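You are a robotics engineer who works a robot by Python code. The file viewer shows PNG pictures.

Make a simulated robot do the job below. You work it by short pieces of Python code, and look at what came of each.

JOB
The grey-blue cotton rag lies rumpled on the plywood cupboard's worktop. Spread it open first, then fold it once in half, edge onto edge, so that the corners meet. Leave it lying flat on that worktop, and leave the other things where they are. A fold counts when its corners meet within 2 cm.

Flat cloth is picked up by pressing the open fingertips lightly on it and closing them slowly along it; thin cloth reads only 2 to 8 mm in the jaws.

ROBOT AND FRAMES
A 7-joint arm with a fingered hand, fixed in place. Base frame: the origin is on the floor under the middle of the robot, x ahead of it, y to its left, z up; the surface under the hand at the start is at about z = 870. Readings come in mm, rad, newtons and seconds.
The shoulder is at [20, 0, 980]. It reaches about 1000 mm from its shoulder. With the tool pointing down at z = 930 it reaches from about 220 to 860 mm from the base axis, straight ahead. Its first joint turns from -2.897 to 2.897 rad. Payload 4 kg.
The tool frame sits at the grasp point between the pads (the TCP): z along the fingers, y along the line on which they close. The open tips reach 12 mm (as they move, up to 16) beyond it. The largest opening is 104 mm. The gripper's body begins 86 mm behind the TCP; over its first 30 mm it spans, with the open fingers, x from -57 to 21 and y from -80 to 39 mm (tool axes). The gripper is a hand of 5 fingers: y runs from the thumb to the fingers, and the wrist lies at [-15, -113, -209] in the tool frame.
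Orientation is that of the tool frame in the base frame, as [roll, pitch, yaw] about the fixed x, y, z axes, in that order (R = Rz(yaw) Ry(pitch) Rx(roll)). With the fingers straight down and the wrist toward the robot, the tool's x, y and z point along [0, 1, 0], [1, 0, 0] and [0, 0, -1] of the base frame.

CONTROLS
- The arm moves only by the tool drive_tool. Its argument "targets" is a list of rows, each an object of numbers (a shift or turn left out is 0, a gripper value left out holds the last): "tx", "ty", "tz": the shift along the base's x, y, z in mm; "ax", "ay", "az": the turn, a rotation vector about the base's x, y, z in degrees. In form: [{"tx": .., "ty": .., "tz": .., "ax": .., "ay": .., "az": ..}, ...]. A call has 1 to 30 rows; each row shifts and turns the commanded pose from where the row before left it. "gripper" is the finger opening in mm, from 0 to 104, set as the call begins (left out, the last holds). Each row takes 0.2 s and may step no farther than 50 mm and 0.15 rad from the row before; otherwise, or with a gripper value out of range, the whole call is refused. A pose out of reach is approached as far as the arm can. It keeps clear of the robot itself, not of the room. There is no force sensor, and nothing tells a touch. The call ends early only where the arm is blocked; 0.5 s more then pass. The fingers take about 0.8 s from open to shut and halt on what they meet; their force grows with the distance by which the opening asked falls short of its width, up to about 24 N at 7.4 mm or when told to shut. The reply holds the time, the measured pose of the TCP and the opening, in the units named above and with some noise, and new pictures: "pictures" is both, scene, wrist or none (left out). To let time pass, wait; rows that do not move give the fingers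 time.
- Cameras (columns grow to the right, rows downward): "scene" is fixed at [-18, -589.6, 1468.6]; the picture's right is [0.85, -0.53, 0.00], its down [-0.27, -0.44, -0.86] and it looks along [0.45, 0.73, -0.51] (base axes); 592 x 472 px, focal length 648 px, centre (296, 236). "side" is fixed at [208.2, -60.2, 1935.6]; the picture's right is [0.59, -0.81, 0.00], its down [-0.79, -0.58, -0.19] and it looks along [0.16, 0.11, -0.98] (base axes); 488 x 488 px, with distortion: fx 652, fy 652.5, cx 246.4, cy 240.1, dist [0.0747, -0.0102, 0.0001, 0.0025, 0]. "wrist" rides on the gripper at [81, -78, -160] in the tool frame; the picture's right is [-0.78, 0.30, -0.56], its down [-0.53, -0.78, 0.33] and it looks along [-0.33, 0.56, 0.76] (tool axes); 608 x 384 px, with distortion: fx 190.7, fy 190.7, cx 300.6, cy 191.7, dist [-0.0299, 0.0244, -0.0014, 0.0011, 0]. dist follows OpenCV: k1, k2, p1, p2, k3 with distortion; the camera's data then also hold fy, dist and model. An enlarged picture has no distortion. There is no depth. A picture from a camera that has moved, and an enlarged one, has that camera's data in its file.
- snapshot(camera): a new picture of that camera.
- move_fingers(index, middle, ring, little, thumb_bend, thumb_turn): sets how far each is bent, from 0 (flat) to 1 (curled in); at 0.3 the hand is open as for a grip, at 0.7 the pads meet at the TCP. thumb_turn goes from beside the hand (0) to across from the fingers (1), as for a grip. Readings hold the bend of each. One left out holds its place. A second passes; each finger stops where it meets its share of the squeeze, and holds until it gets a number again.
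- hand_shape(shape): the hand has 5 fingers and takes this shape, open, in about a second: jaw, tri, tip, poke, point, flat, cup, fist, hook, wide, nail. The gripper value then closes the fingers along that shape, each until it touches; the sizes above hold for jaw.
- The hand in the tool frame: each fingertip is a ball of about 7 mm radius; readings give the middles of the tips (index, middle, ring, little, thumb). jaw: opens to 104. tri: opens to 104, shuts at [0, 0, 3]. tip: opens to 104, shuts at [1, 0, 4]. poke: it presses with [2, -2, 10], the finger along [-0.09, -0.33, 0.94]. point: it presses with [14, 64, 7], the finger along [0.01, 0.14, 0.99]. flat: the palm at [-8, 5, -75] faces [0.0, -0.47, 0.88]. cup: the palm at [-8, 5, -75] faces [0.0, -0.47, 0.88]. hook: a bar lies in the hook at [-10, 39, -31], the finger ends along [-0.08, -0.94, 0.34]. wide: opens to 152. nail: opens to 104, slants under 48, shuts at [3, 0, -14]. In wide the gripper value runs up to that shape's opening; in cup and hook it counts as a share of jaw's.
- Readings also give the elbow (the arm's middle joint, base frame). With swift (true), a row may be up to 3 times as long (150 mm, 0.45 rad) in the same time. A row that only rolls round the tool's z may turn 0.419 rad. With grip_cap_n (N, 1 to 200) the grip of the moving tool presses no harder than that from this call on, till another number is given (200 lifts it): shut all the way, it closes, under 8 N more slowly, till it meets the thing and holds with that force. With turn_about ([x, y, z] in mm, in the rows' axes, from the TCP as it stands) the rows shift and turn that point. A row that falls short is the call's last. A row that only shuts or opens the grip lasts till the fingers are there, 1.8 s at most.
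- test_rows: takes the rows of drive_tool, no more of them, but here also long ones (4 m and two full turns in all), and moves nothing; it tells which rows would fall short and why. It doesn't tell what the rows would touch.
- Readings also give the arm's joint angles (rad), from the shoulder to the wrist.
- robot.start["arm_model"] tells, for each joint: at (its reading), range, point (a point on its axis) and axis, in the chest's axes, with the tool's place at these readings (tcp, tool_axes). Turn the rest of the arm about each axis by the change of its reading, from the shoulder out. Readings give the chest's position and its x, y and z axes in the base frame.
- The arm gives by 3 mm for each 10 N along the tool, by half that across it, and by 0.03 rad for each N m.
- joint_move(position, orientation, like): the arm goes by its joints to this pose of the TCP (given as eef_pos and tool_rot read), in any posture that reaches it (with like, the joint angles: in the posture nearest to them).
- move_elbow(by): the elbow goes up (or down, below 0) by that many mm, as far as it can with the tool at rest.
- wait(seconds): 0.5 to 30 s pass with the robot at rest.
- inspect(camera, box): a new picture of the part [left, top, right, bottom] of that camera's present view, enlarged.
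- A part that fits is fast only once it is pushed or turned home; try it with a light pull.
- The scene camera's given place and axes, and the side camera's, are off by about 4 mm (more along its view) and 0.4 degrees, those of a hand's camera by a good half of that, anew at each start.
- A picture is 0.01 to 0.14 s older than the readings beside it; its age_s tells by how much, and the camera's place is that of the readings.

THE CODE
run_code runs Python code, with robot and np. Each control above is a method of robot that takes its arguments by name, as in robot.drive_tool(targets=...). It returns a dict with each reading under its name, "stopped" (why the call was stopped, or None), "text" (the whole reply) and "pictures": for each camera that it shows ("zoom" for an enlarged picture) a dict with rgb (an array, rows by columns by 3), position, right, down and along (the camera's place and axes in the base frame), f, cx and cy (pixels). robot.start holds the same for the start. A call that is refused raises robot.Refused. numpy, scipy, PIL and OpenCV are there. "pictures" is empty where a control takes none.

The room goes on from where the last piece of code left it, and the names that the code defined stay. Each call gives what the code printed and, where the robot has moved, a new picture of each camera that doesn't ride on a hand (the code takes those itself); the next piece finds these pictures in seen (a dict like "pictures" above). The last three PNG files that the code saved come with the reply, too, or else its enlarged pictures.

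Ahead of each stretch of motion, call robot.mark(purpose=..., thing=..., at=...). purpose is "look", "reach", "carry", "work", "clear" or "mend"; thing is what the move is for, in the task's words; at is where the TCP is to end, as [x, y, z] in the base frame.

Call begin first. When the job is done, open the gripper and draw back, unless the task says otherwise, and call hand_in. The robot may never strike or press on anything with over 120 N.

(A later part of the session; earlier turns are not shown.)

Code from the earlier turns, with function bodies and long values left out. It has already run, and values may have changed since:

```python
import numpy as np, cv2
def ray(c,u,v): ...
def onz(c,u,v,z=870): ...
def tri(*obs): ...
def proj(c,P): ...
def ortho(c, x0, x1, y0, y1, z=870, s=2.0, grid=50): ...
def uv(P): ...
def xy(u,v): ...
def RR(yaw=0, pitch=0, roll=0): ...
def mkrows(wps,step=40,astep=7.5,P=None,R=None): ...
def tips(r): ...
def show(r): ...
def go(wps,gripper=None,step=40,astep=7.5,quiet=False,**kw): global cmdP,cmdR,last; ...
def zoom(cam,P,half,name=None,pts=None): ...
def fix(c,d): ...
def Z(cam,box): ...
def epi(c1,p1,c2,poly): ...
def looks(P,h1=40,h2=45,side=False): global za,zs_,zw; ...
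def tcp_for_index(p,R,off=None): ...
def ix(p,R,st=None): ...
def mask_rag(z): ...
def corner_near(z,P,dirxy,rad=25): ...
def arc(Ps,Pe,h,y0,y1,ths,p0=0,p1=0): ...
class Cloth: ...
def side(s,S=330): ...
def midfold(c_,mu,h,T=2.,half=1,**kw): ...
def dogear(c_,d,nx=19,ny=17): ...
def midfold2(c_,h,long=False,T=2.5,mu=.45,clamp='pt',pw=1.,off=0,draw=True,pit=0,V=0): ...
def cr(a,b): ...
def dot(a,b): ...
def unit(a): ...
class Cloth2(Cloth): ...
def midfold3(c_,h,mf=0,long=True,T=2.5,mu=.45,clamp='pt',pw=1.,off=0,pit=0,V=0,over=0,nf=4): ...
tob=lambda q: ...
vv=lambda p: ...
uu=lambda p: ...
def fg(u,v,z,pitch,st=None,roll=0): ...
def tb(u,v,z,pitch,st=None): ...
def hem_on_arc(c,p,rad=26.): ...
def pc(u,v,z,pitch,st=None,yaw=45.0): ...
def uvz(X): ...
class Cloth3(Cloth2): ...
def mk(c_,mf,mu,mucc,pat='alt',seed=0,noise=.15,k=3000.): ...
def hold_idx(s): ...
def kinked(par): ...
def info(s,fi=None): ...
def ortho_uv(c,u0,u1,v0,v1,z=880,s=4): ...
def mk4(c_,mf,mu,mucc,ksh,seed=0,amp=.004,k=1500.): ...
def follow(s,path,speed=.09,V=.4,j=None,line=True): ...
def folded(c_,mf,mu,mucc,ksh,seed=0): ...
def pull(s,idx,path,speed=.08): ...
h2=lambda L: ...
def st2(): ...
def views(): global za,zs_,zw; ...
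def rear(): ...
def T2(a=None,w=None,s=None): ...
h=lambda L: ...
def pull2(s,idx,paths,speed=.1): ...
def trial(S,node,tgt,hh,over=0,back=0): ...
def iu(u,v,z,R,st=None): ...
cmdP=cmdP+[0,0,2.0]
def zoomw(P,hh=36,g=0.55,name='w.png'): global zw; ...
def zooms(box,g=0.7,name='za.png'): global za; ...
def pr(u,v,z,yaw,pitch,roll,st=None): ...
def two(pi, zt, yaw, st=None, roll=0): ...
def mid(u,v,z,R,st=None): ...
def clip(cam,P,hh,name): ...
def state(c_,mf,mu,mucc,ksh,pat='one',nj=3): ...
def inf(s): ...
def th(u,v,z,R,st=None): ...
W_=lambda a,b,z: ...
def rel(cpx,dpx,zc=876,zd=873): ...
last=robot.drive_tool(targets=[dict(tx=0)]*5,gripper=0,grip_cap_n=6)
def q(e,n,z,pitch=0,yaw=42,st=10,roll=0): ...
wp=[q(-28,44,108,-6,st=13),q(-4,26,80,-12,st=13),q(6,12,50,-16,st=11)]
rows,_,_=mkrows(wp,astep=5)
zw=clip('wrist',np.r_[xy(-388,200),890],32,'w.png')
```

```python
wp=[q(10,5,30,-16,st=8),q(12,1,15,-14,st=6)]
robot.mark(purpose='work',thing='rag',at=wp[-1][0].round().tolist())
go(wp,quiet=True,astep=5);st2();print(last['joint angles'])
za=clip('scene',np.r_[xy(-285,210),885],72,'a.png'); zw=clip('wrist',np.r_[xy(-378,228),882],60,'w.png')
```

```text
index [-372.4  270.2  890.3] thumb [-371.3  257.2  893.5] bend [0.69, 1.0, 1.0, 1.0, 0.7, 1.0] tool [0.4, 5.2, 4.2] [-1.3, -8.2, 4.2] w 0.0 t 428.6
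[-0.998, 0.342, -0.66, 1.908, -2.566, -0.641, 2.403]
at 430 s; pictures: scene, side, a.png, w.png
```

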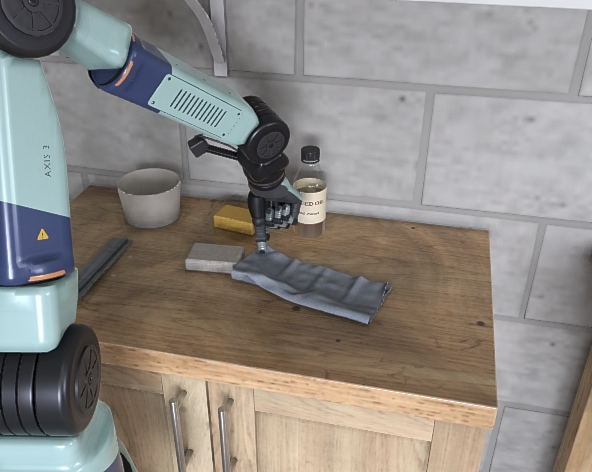

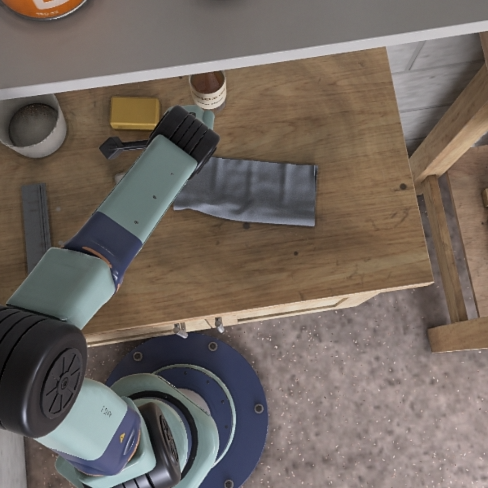

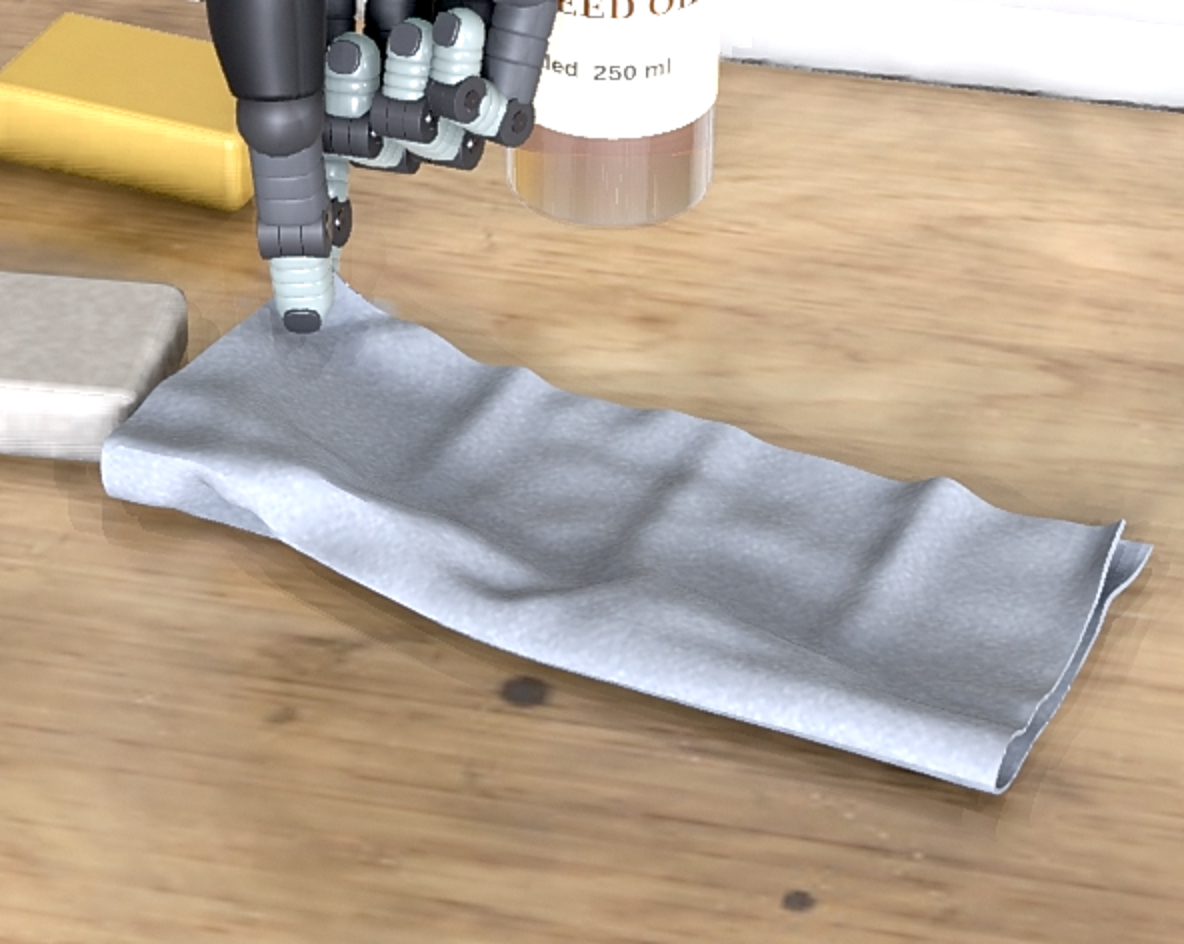

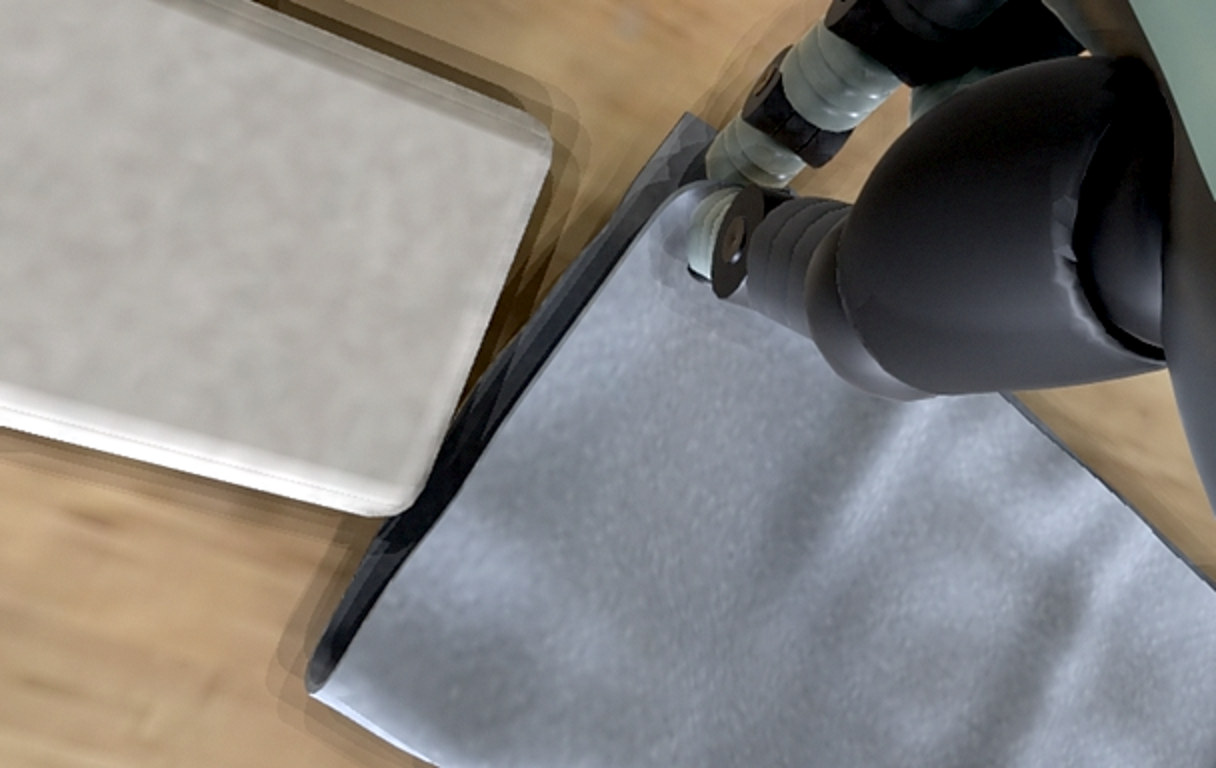

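```python
print('Ltop',T2((104,450),(315,693)),'D',np.round(uvz(onz(zw,688/2,112/2,873.5)),1))
zw=clip('wrist',np.r_[xy(-377,262),882],26,'w.png');za=clip('scene',np.r_[xy(-368,225),885],34,'a.png')
```

```text
Ltop (array([-401.4,  180.9,  892.9]), [0.7, 0.7]) D [-382.2  273.3  873.5]
at 435 s; pictures: w.png, a.png
```

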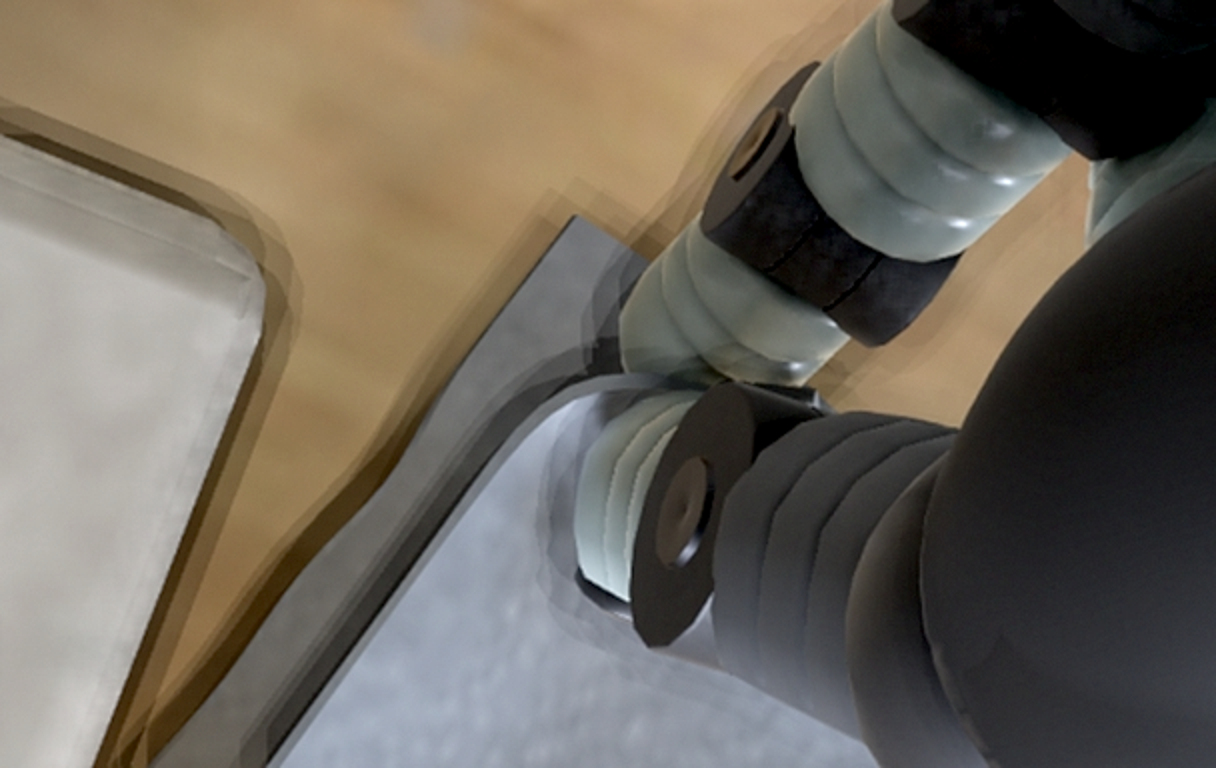

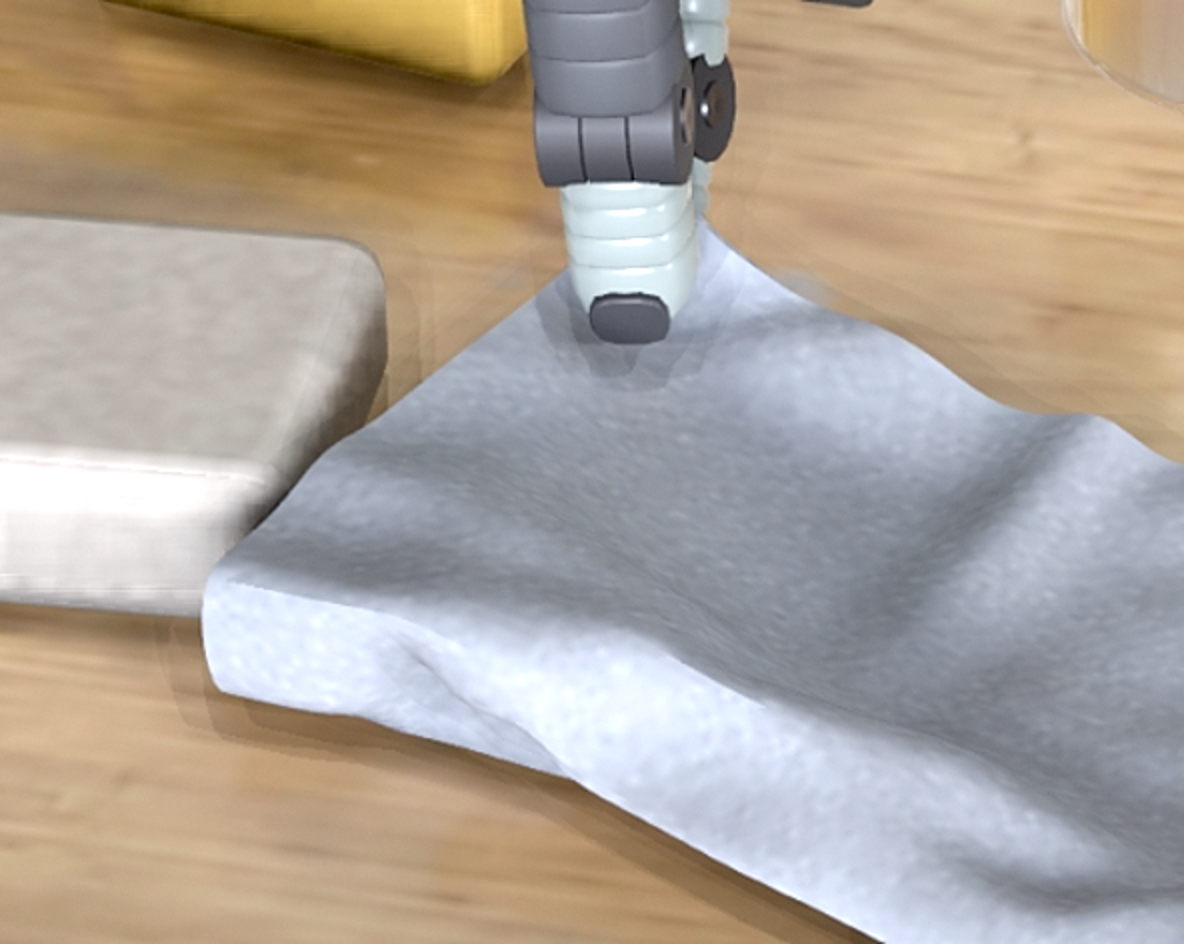

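```python
wp=[q(12,-1,9.5,-6,st=4)]
robot.mark(purpose='work',thing='rag',at=wp[-1][0].round().tolist())
go(wp,quiet=True,astep=4);st2()
last=robot.move_fingers(index=0.62);st2()
P=np.r_[xy(-378,265),882]
zw=clip('wrist',P,28,'w.png');za=clip('scene',np.r_[xy(-368,230),885],34,'a.png')
```

```text
index [-373.4  270.7  884.8] thumb [-372.2  257.3  886.1] bend [0.69, 1.0, 1.0, 1.0, 0.7, 1.0] tool [0.4, 5.2, 4.2] [-1.3, -8.2, 4.2] w 0.0 t 435.9
index [-377.1  283.1  882.6] thumb [-372.8  269.9  889.5] bend [0.59, 1.0, 1.0, 1.0, 0.71, 1.0] tool [4.7, 17.7, 5.2] [0.0, 4.1, -0.4] w 1.6 t 437.3
at 438 s; pictures: scene, side, w.png, a.png
```

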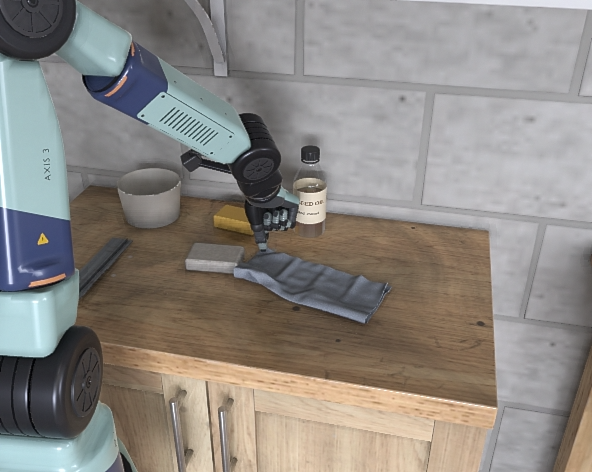

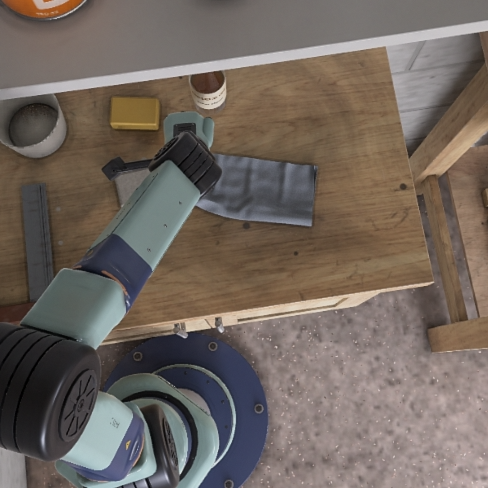

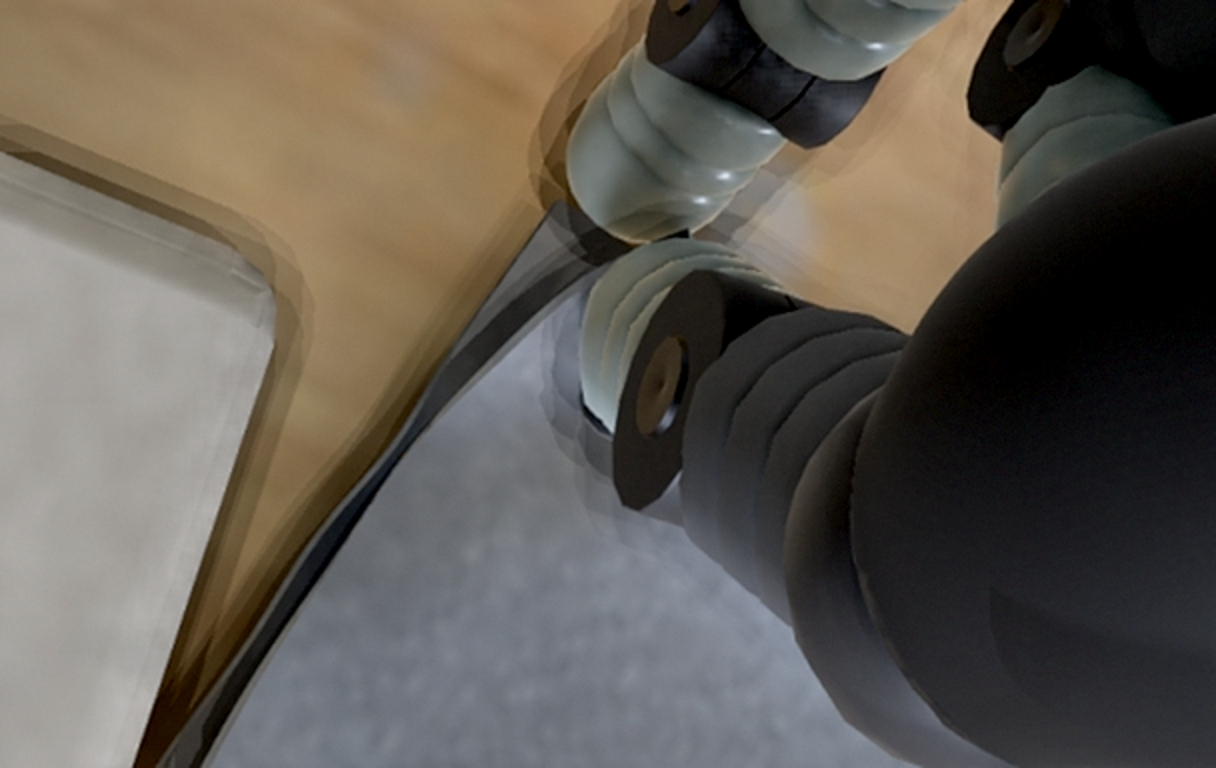

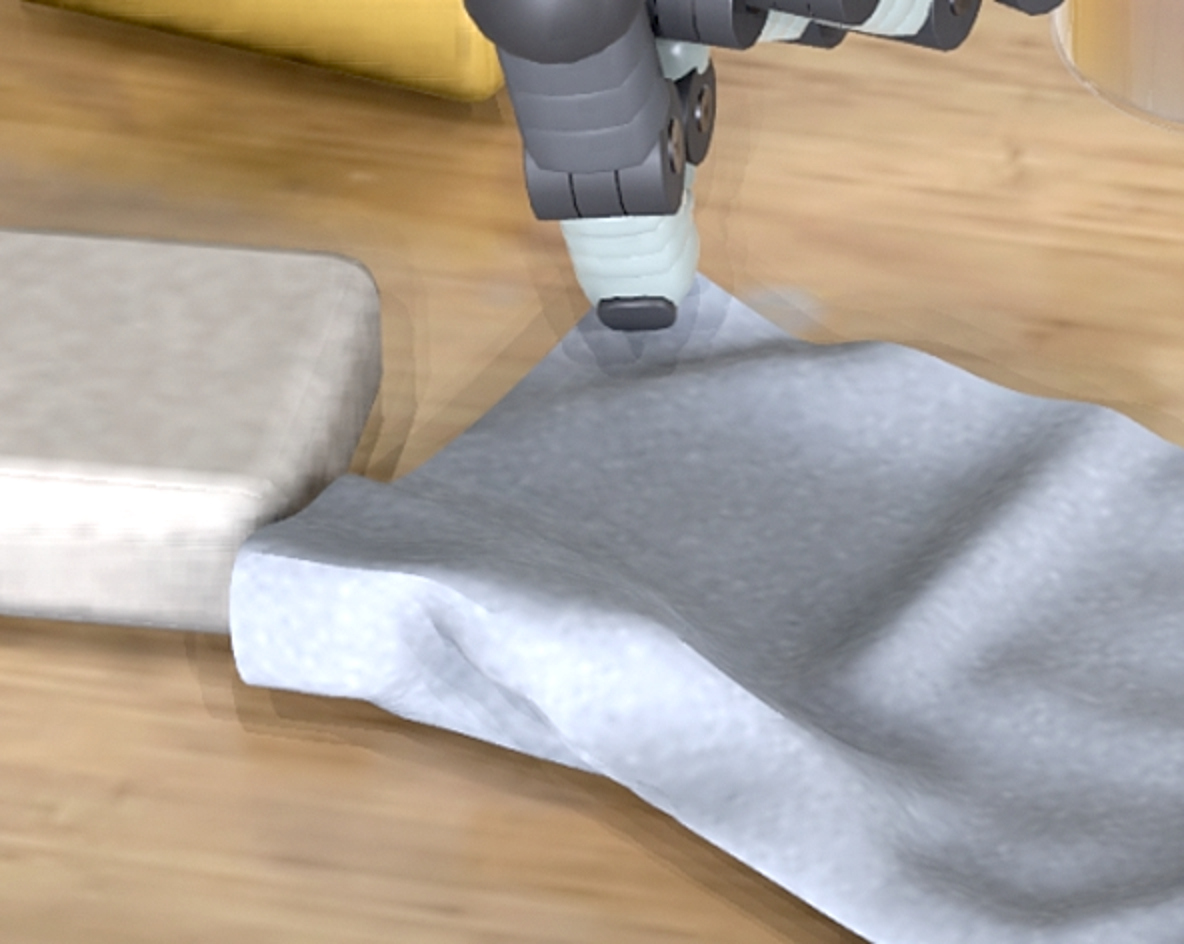

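```python
print('D',np.round(uvz(onz(zw,557/2,201/2,873.5)),1))
zoomw(np.r_[xy(-376,277),883],14,0.45,'w.png');za=clip('scene',np.r_[xy(-285,215),885],72,'a.png');zw2=clip('wrist',np.r_[xy(-385,230),882],56,'w0.png')
```

```text
D [-384.8  279.1  873.5]
at 438 s; pictures: w.png, a.png, w0.png
```

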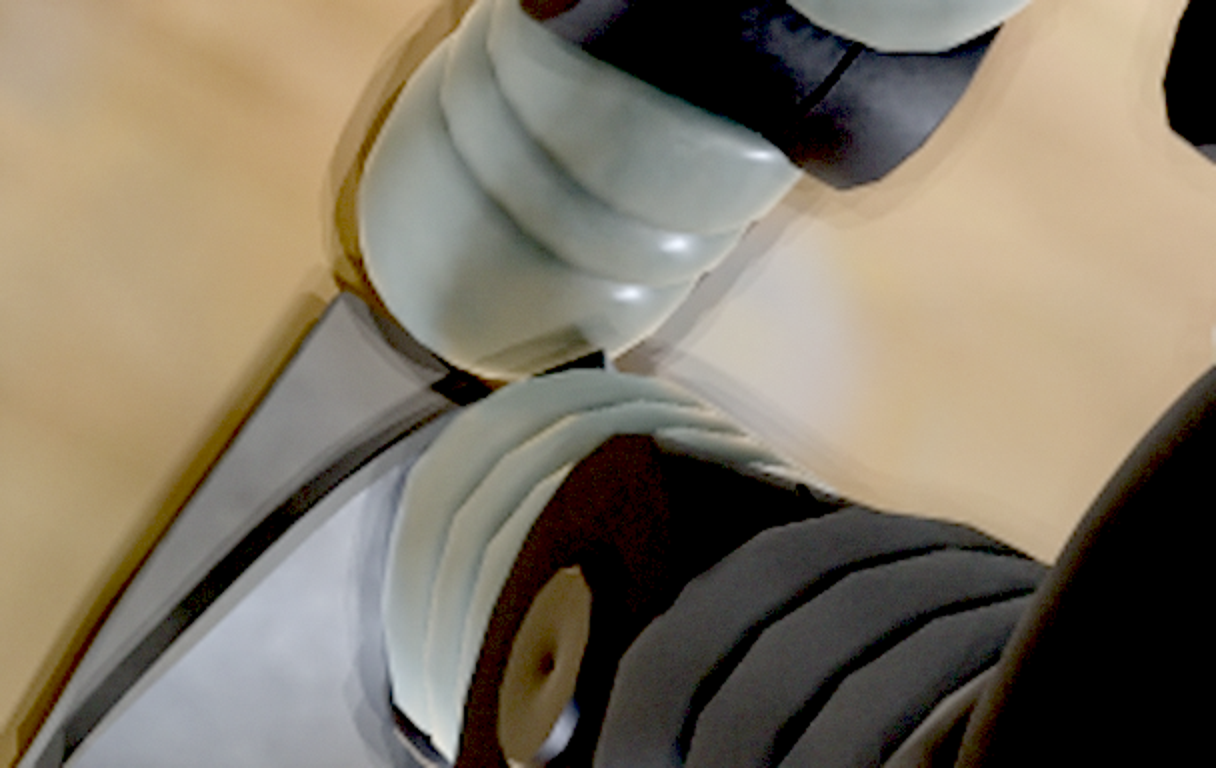

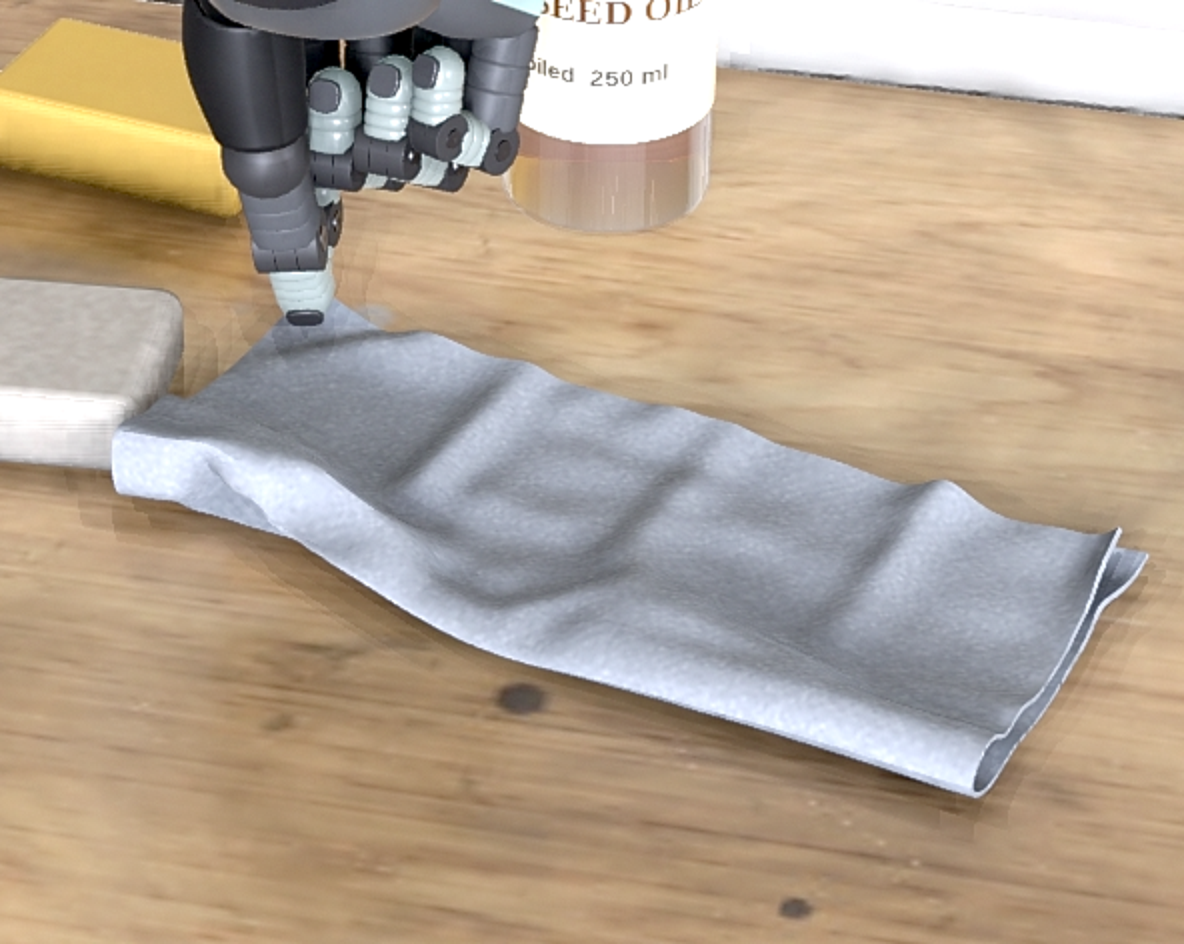

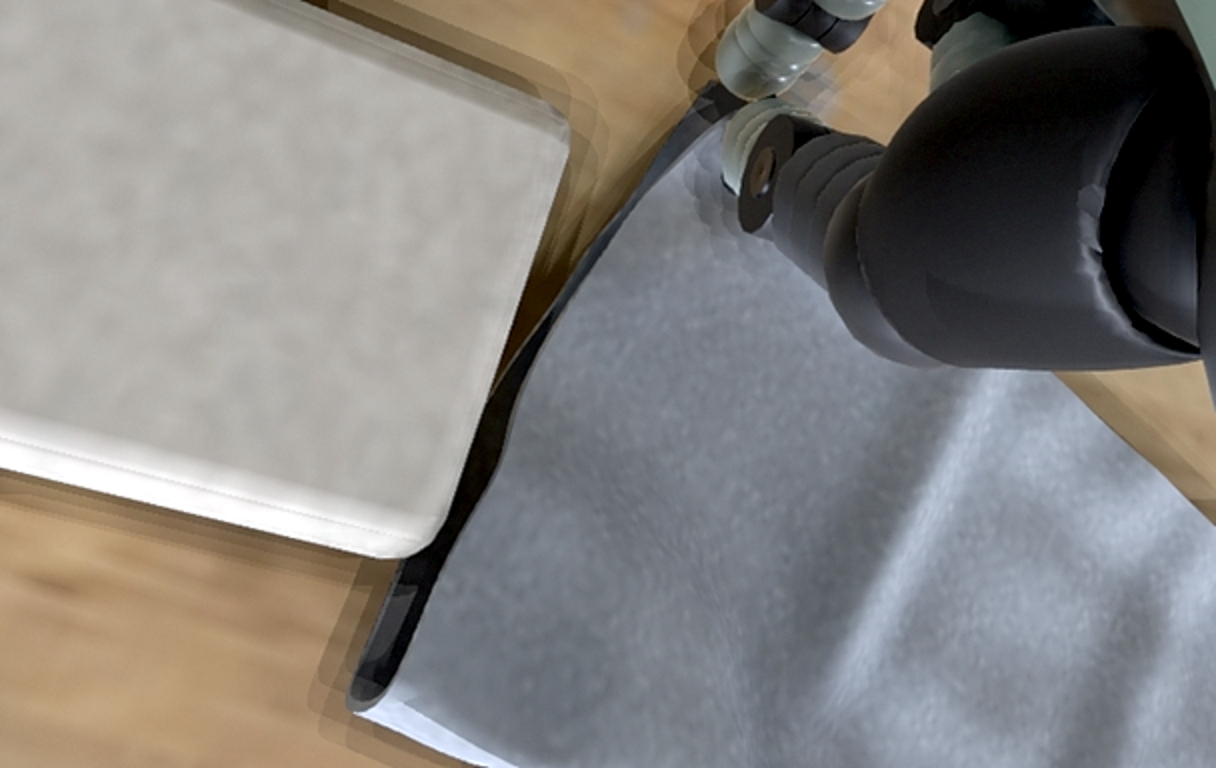

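```python
print(cmdP, uvz(cmdP))
print({k:v for k,v in last.items() if k not in ('pictures','text')})
```

```text
[427.9230504  228.91968785 888.77644415] (-374.9, 264.5, 888.8)
{'stopped': None, 't': 437.3, 'eef_pos': [430.2, 228.5, 889.5], 'tool_rot': [-3.042, -0.004, 2.308], 'gripper_width': 1.6, 'shape': 'fingers', 'bend': [0.59, 1.0, 1.0, 1.0, 0.71, 1.0], 'fingertips': [[4.7, 17.7, 5.2], [-7.9, -2.9, -59.4], [-25.2, -4.2, -65.0], [-37.7, -4.8, -71.5], [0.0, 4.1, -0.4]], 'joint angles': [-0.92, 0.279, -0.571, 2.014, -2.384, -0.473, 2.203], 'elbow': [83.4, 85.5, 1345.2], 'chest position': [0.6, 0.3, 979.8], 'chest axes': [[1.0, 0.0, 0.0], [0.0, 1.0, 0.0], [0.0, 0.0, 1.0]]}
at 438 s; pictures: none, as the robot has not moved
```

```python
P=np.r_[xy(-378,275),880]
za=clip('scene',P,40,'a.png')
zw=clip('wrist',P,36,'w.png')
zs_=clip('side',np.r_[xy(-300,230),880],110,'s.png')
st2()
```

```text
index [-377.1  283.1  882.6] thumb [-372.8  269.9  889.5] bend [0.59, 1.0, 1.0, 1.0, 0.71, 1.0] tool [4.7, 17.7, 5.2] [0.0, 4.1, -0.4] w 1.6 t 437.3
at 438 s; pictures: a.png, w.png, s.png
```

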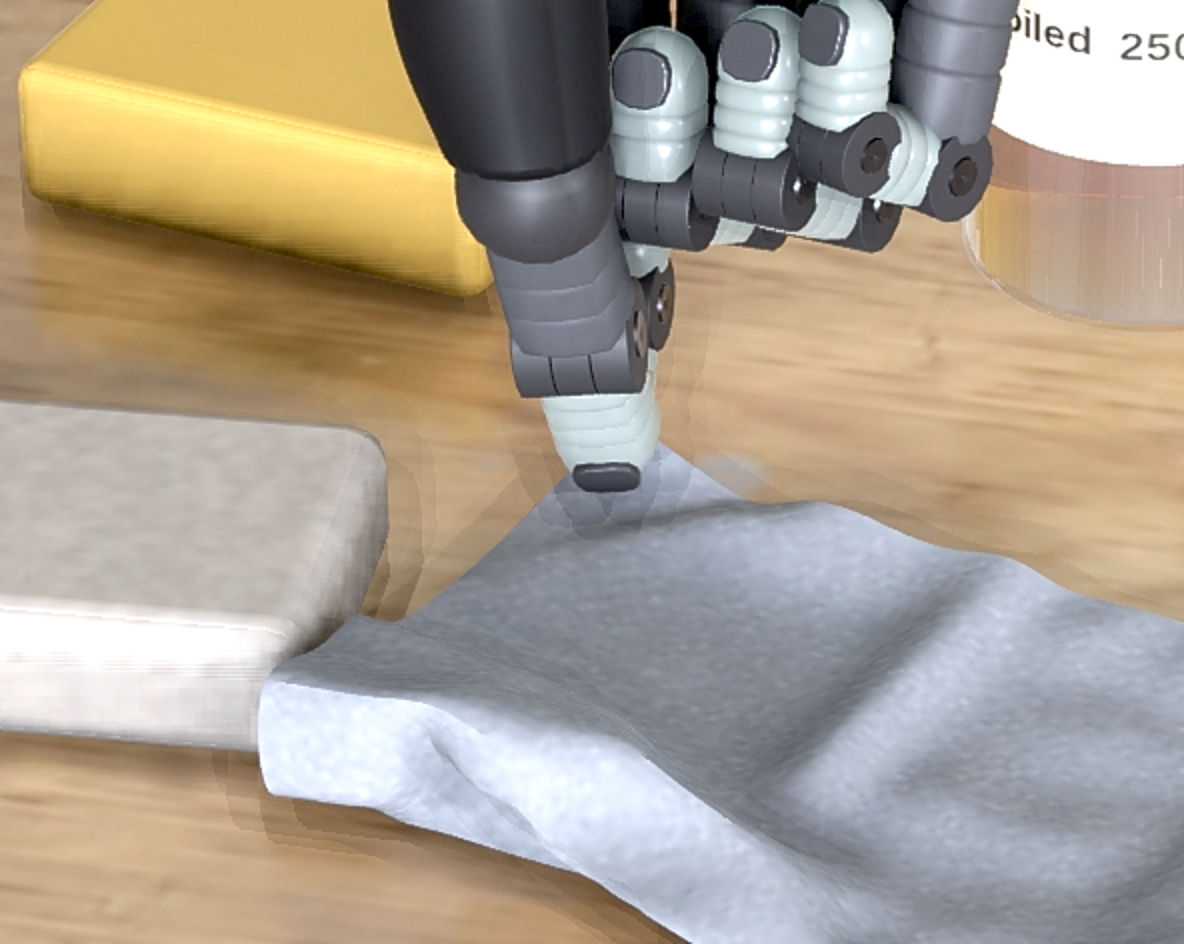

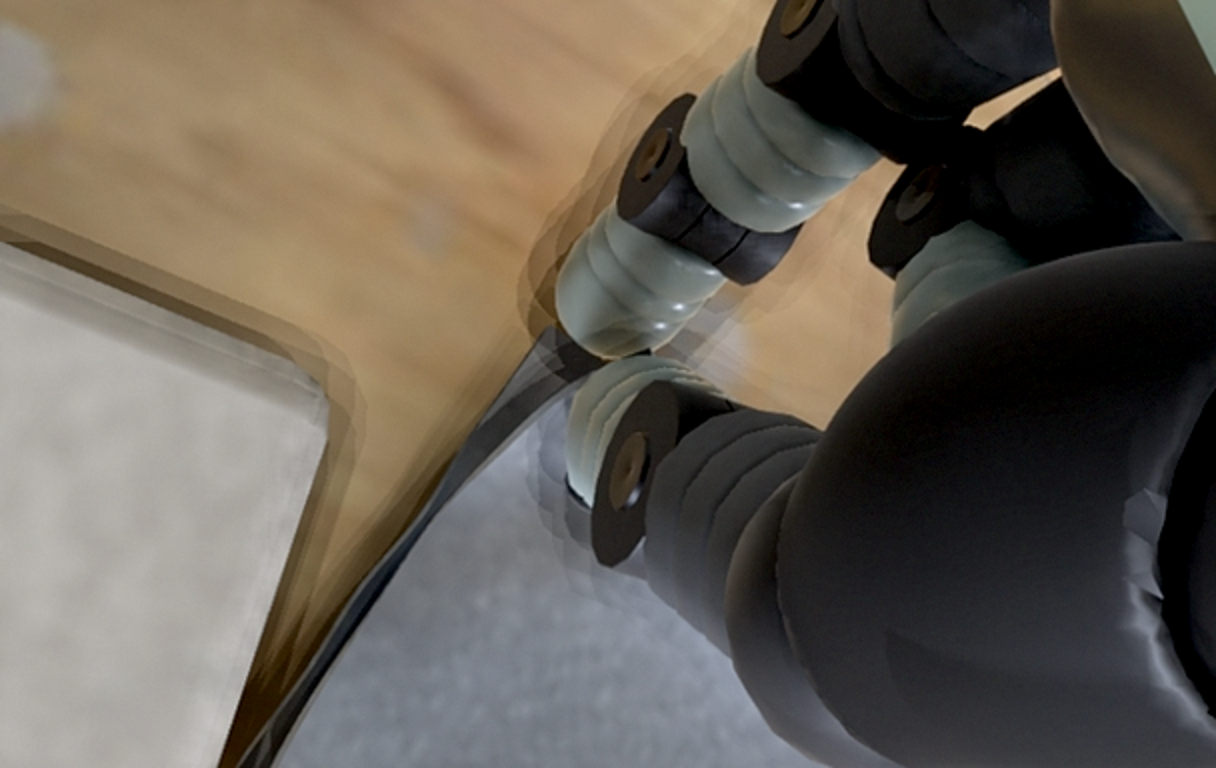

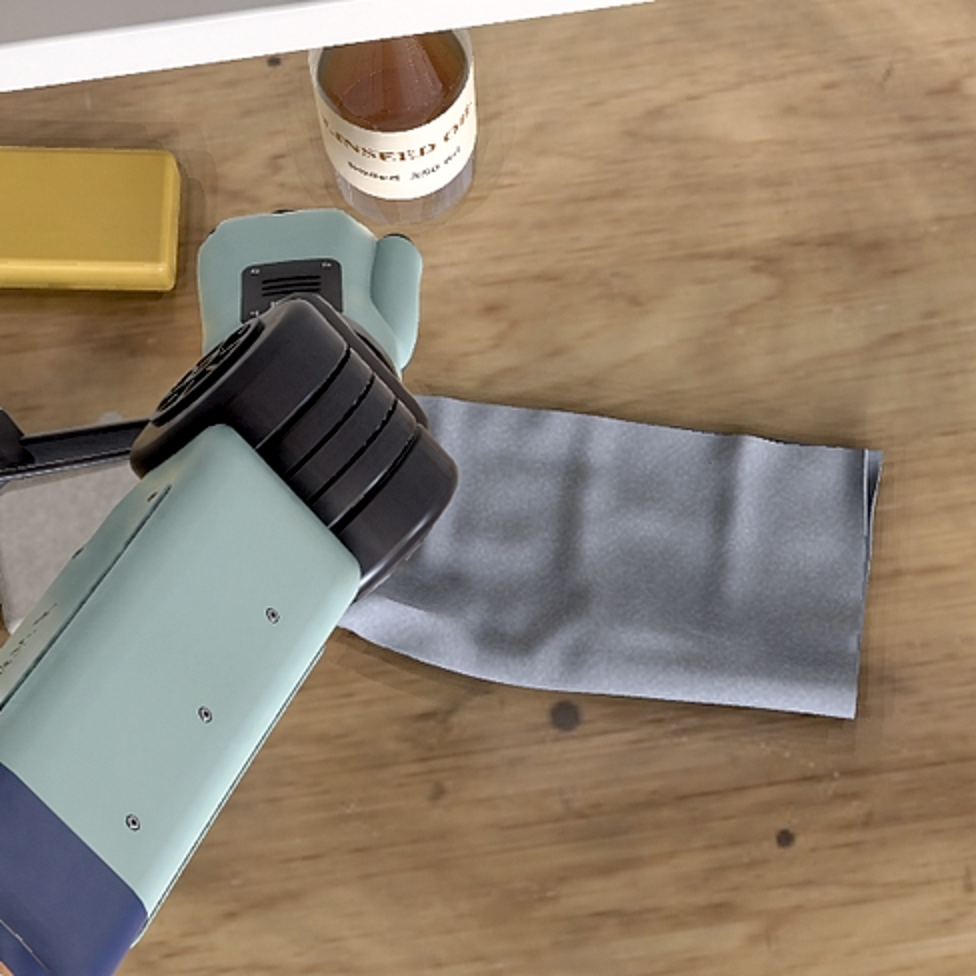

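```python
robot.mark(purpose='clear',thing='rag',at=[float(x) for x in cmdP])
last=robot.move_fingers(index=0.55,thumb_bend=0.69)
st2()
za=clip('scene',P,40,'a.png')
zw=clip('wrist',P,36,'w.png')
```

```text
index [-378.1  294.8  880.5] thumb [-372.2  256.7  886.9] bend [0.52, 1.0, 1.0, 1.0, 0.7, 1.0] tool [6.1, 29.5, 6.1] [-1.2, -8.8, 3.5] w 23.7 t 439.0
at 439 s; pictures: scene, side, a.png, w.png
```

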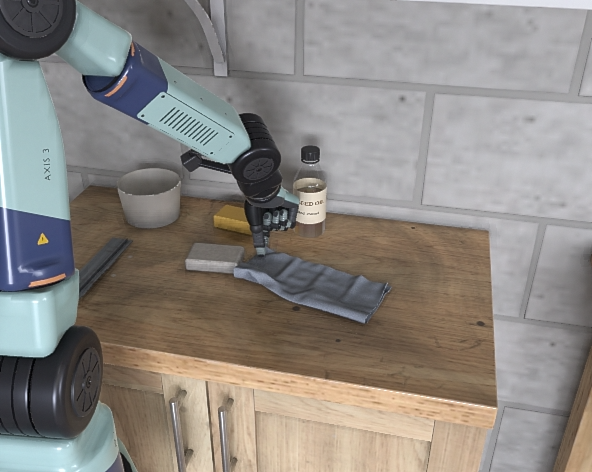

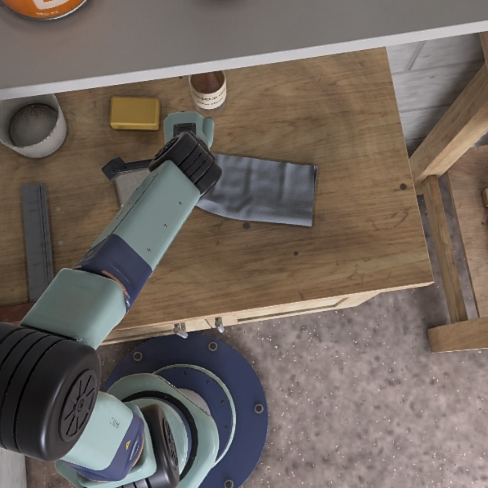

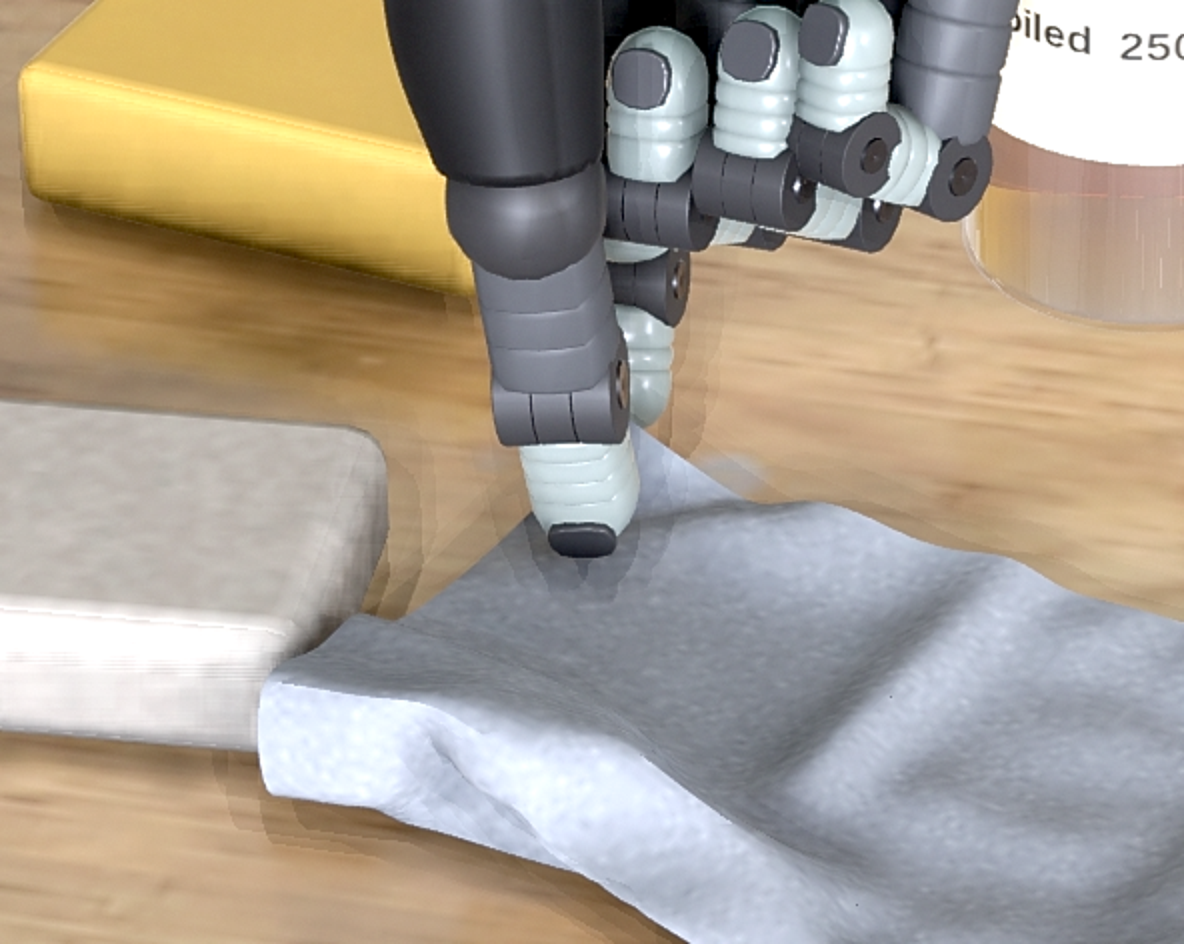

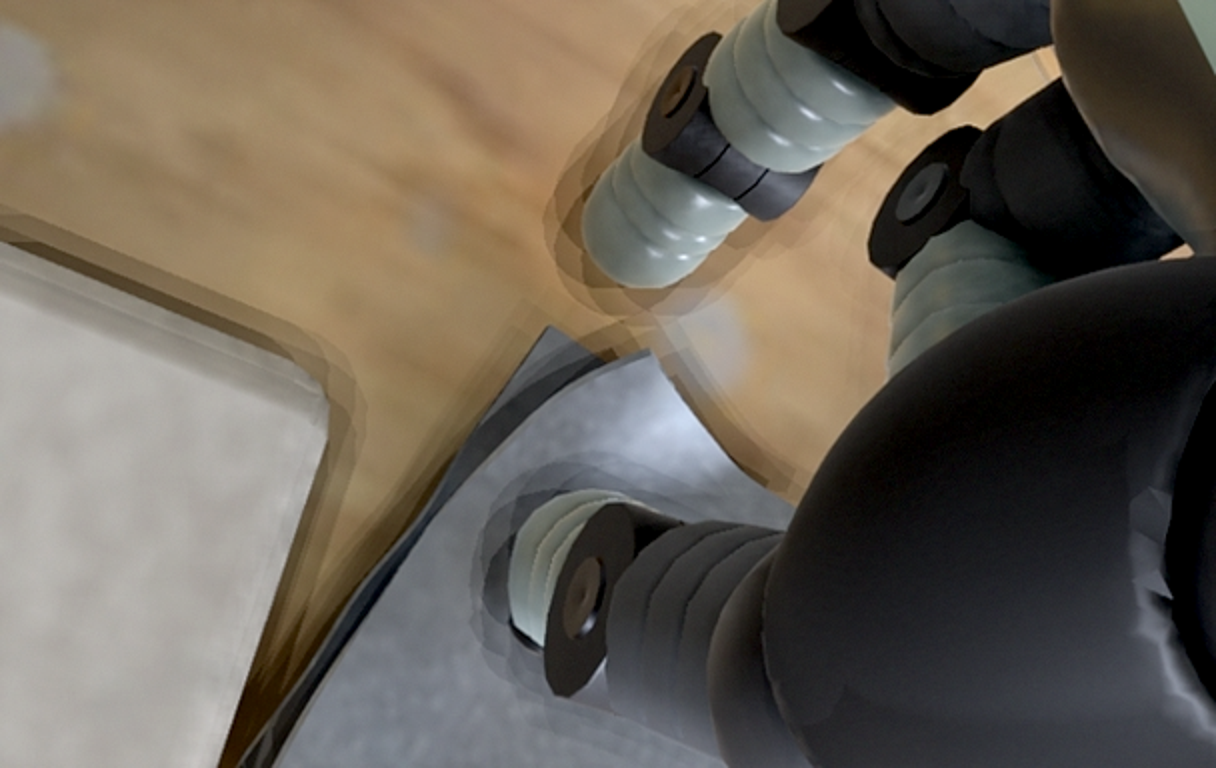

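```python
print('C',T2((631,420),(651,349)))
for z in (871,873,875,877): print('D',z,uvz(onz(zw,549/2,326/2,z)))
for z in (876,880,884,888,892): print('C',z,uvz(onz(zw,651/2,349/2,z)))
```

```text
C (array([-376.2,  279.6,  884.7]), [2.3, 2.3])
D 871 (-383.7, 280.1, 871.0)
D 873 (-384.5, 279.3, 873.0)
D 875 (-385.3, 278.5, 875.0)
D 877 (-386.1, 277.7, 877.0)
C 876 (-374.2, 281.5, 876.0)
C 880 (-376.1, 279.8, 880.0)
C 884 (-377.9, 278.2, 884.0)
C 888 (-379.8, 276.5, 888.0)
C 892 (-381.6, 274.9, 892.0)
at 439 s; pictures: none, as the robot has not moved
```

```python
tg=[q(12,-1,22,-6,st=8),q(12,-8,55,-4,st=20)]
robot.mark(purpose='clear',thing='rag',at=[float(x) for x in tg[-1][0]])
go(tg,quiet=True)
st2()
P=np.r_[xy(-378,235),880]
za=clip('scene',P,45,'a.png')
zw=clip('wrist',P,56,'w.png')
zs_=clip('side',np.r_[xy(-270,230),880],90,'s.png')
```

```text
index [-384.7  296.   924.9] thumb [-379.6  253.7  931.1] bend [0.5, 1.0, 1.0, 1.0, 0.7, 1.0] tool [5.2, 31.4, 6.7] [-1.6, -11.0, 3.1] w 26.2 t 440.4
at 440 s; pictures: scene, side, a.png, w.png, s.png
```

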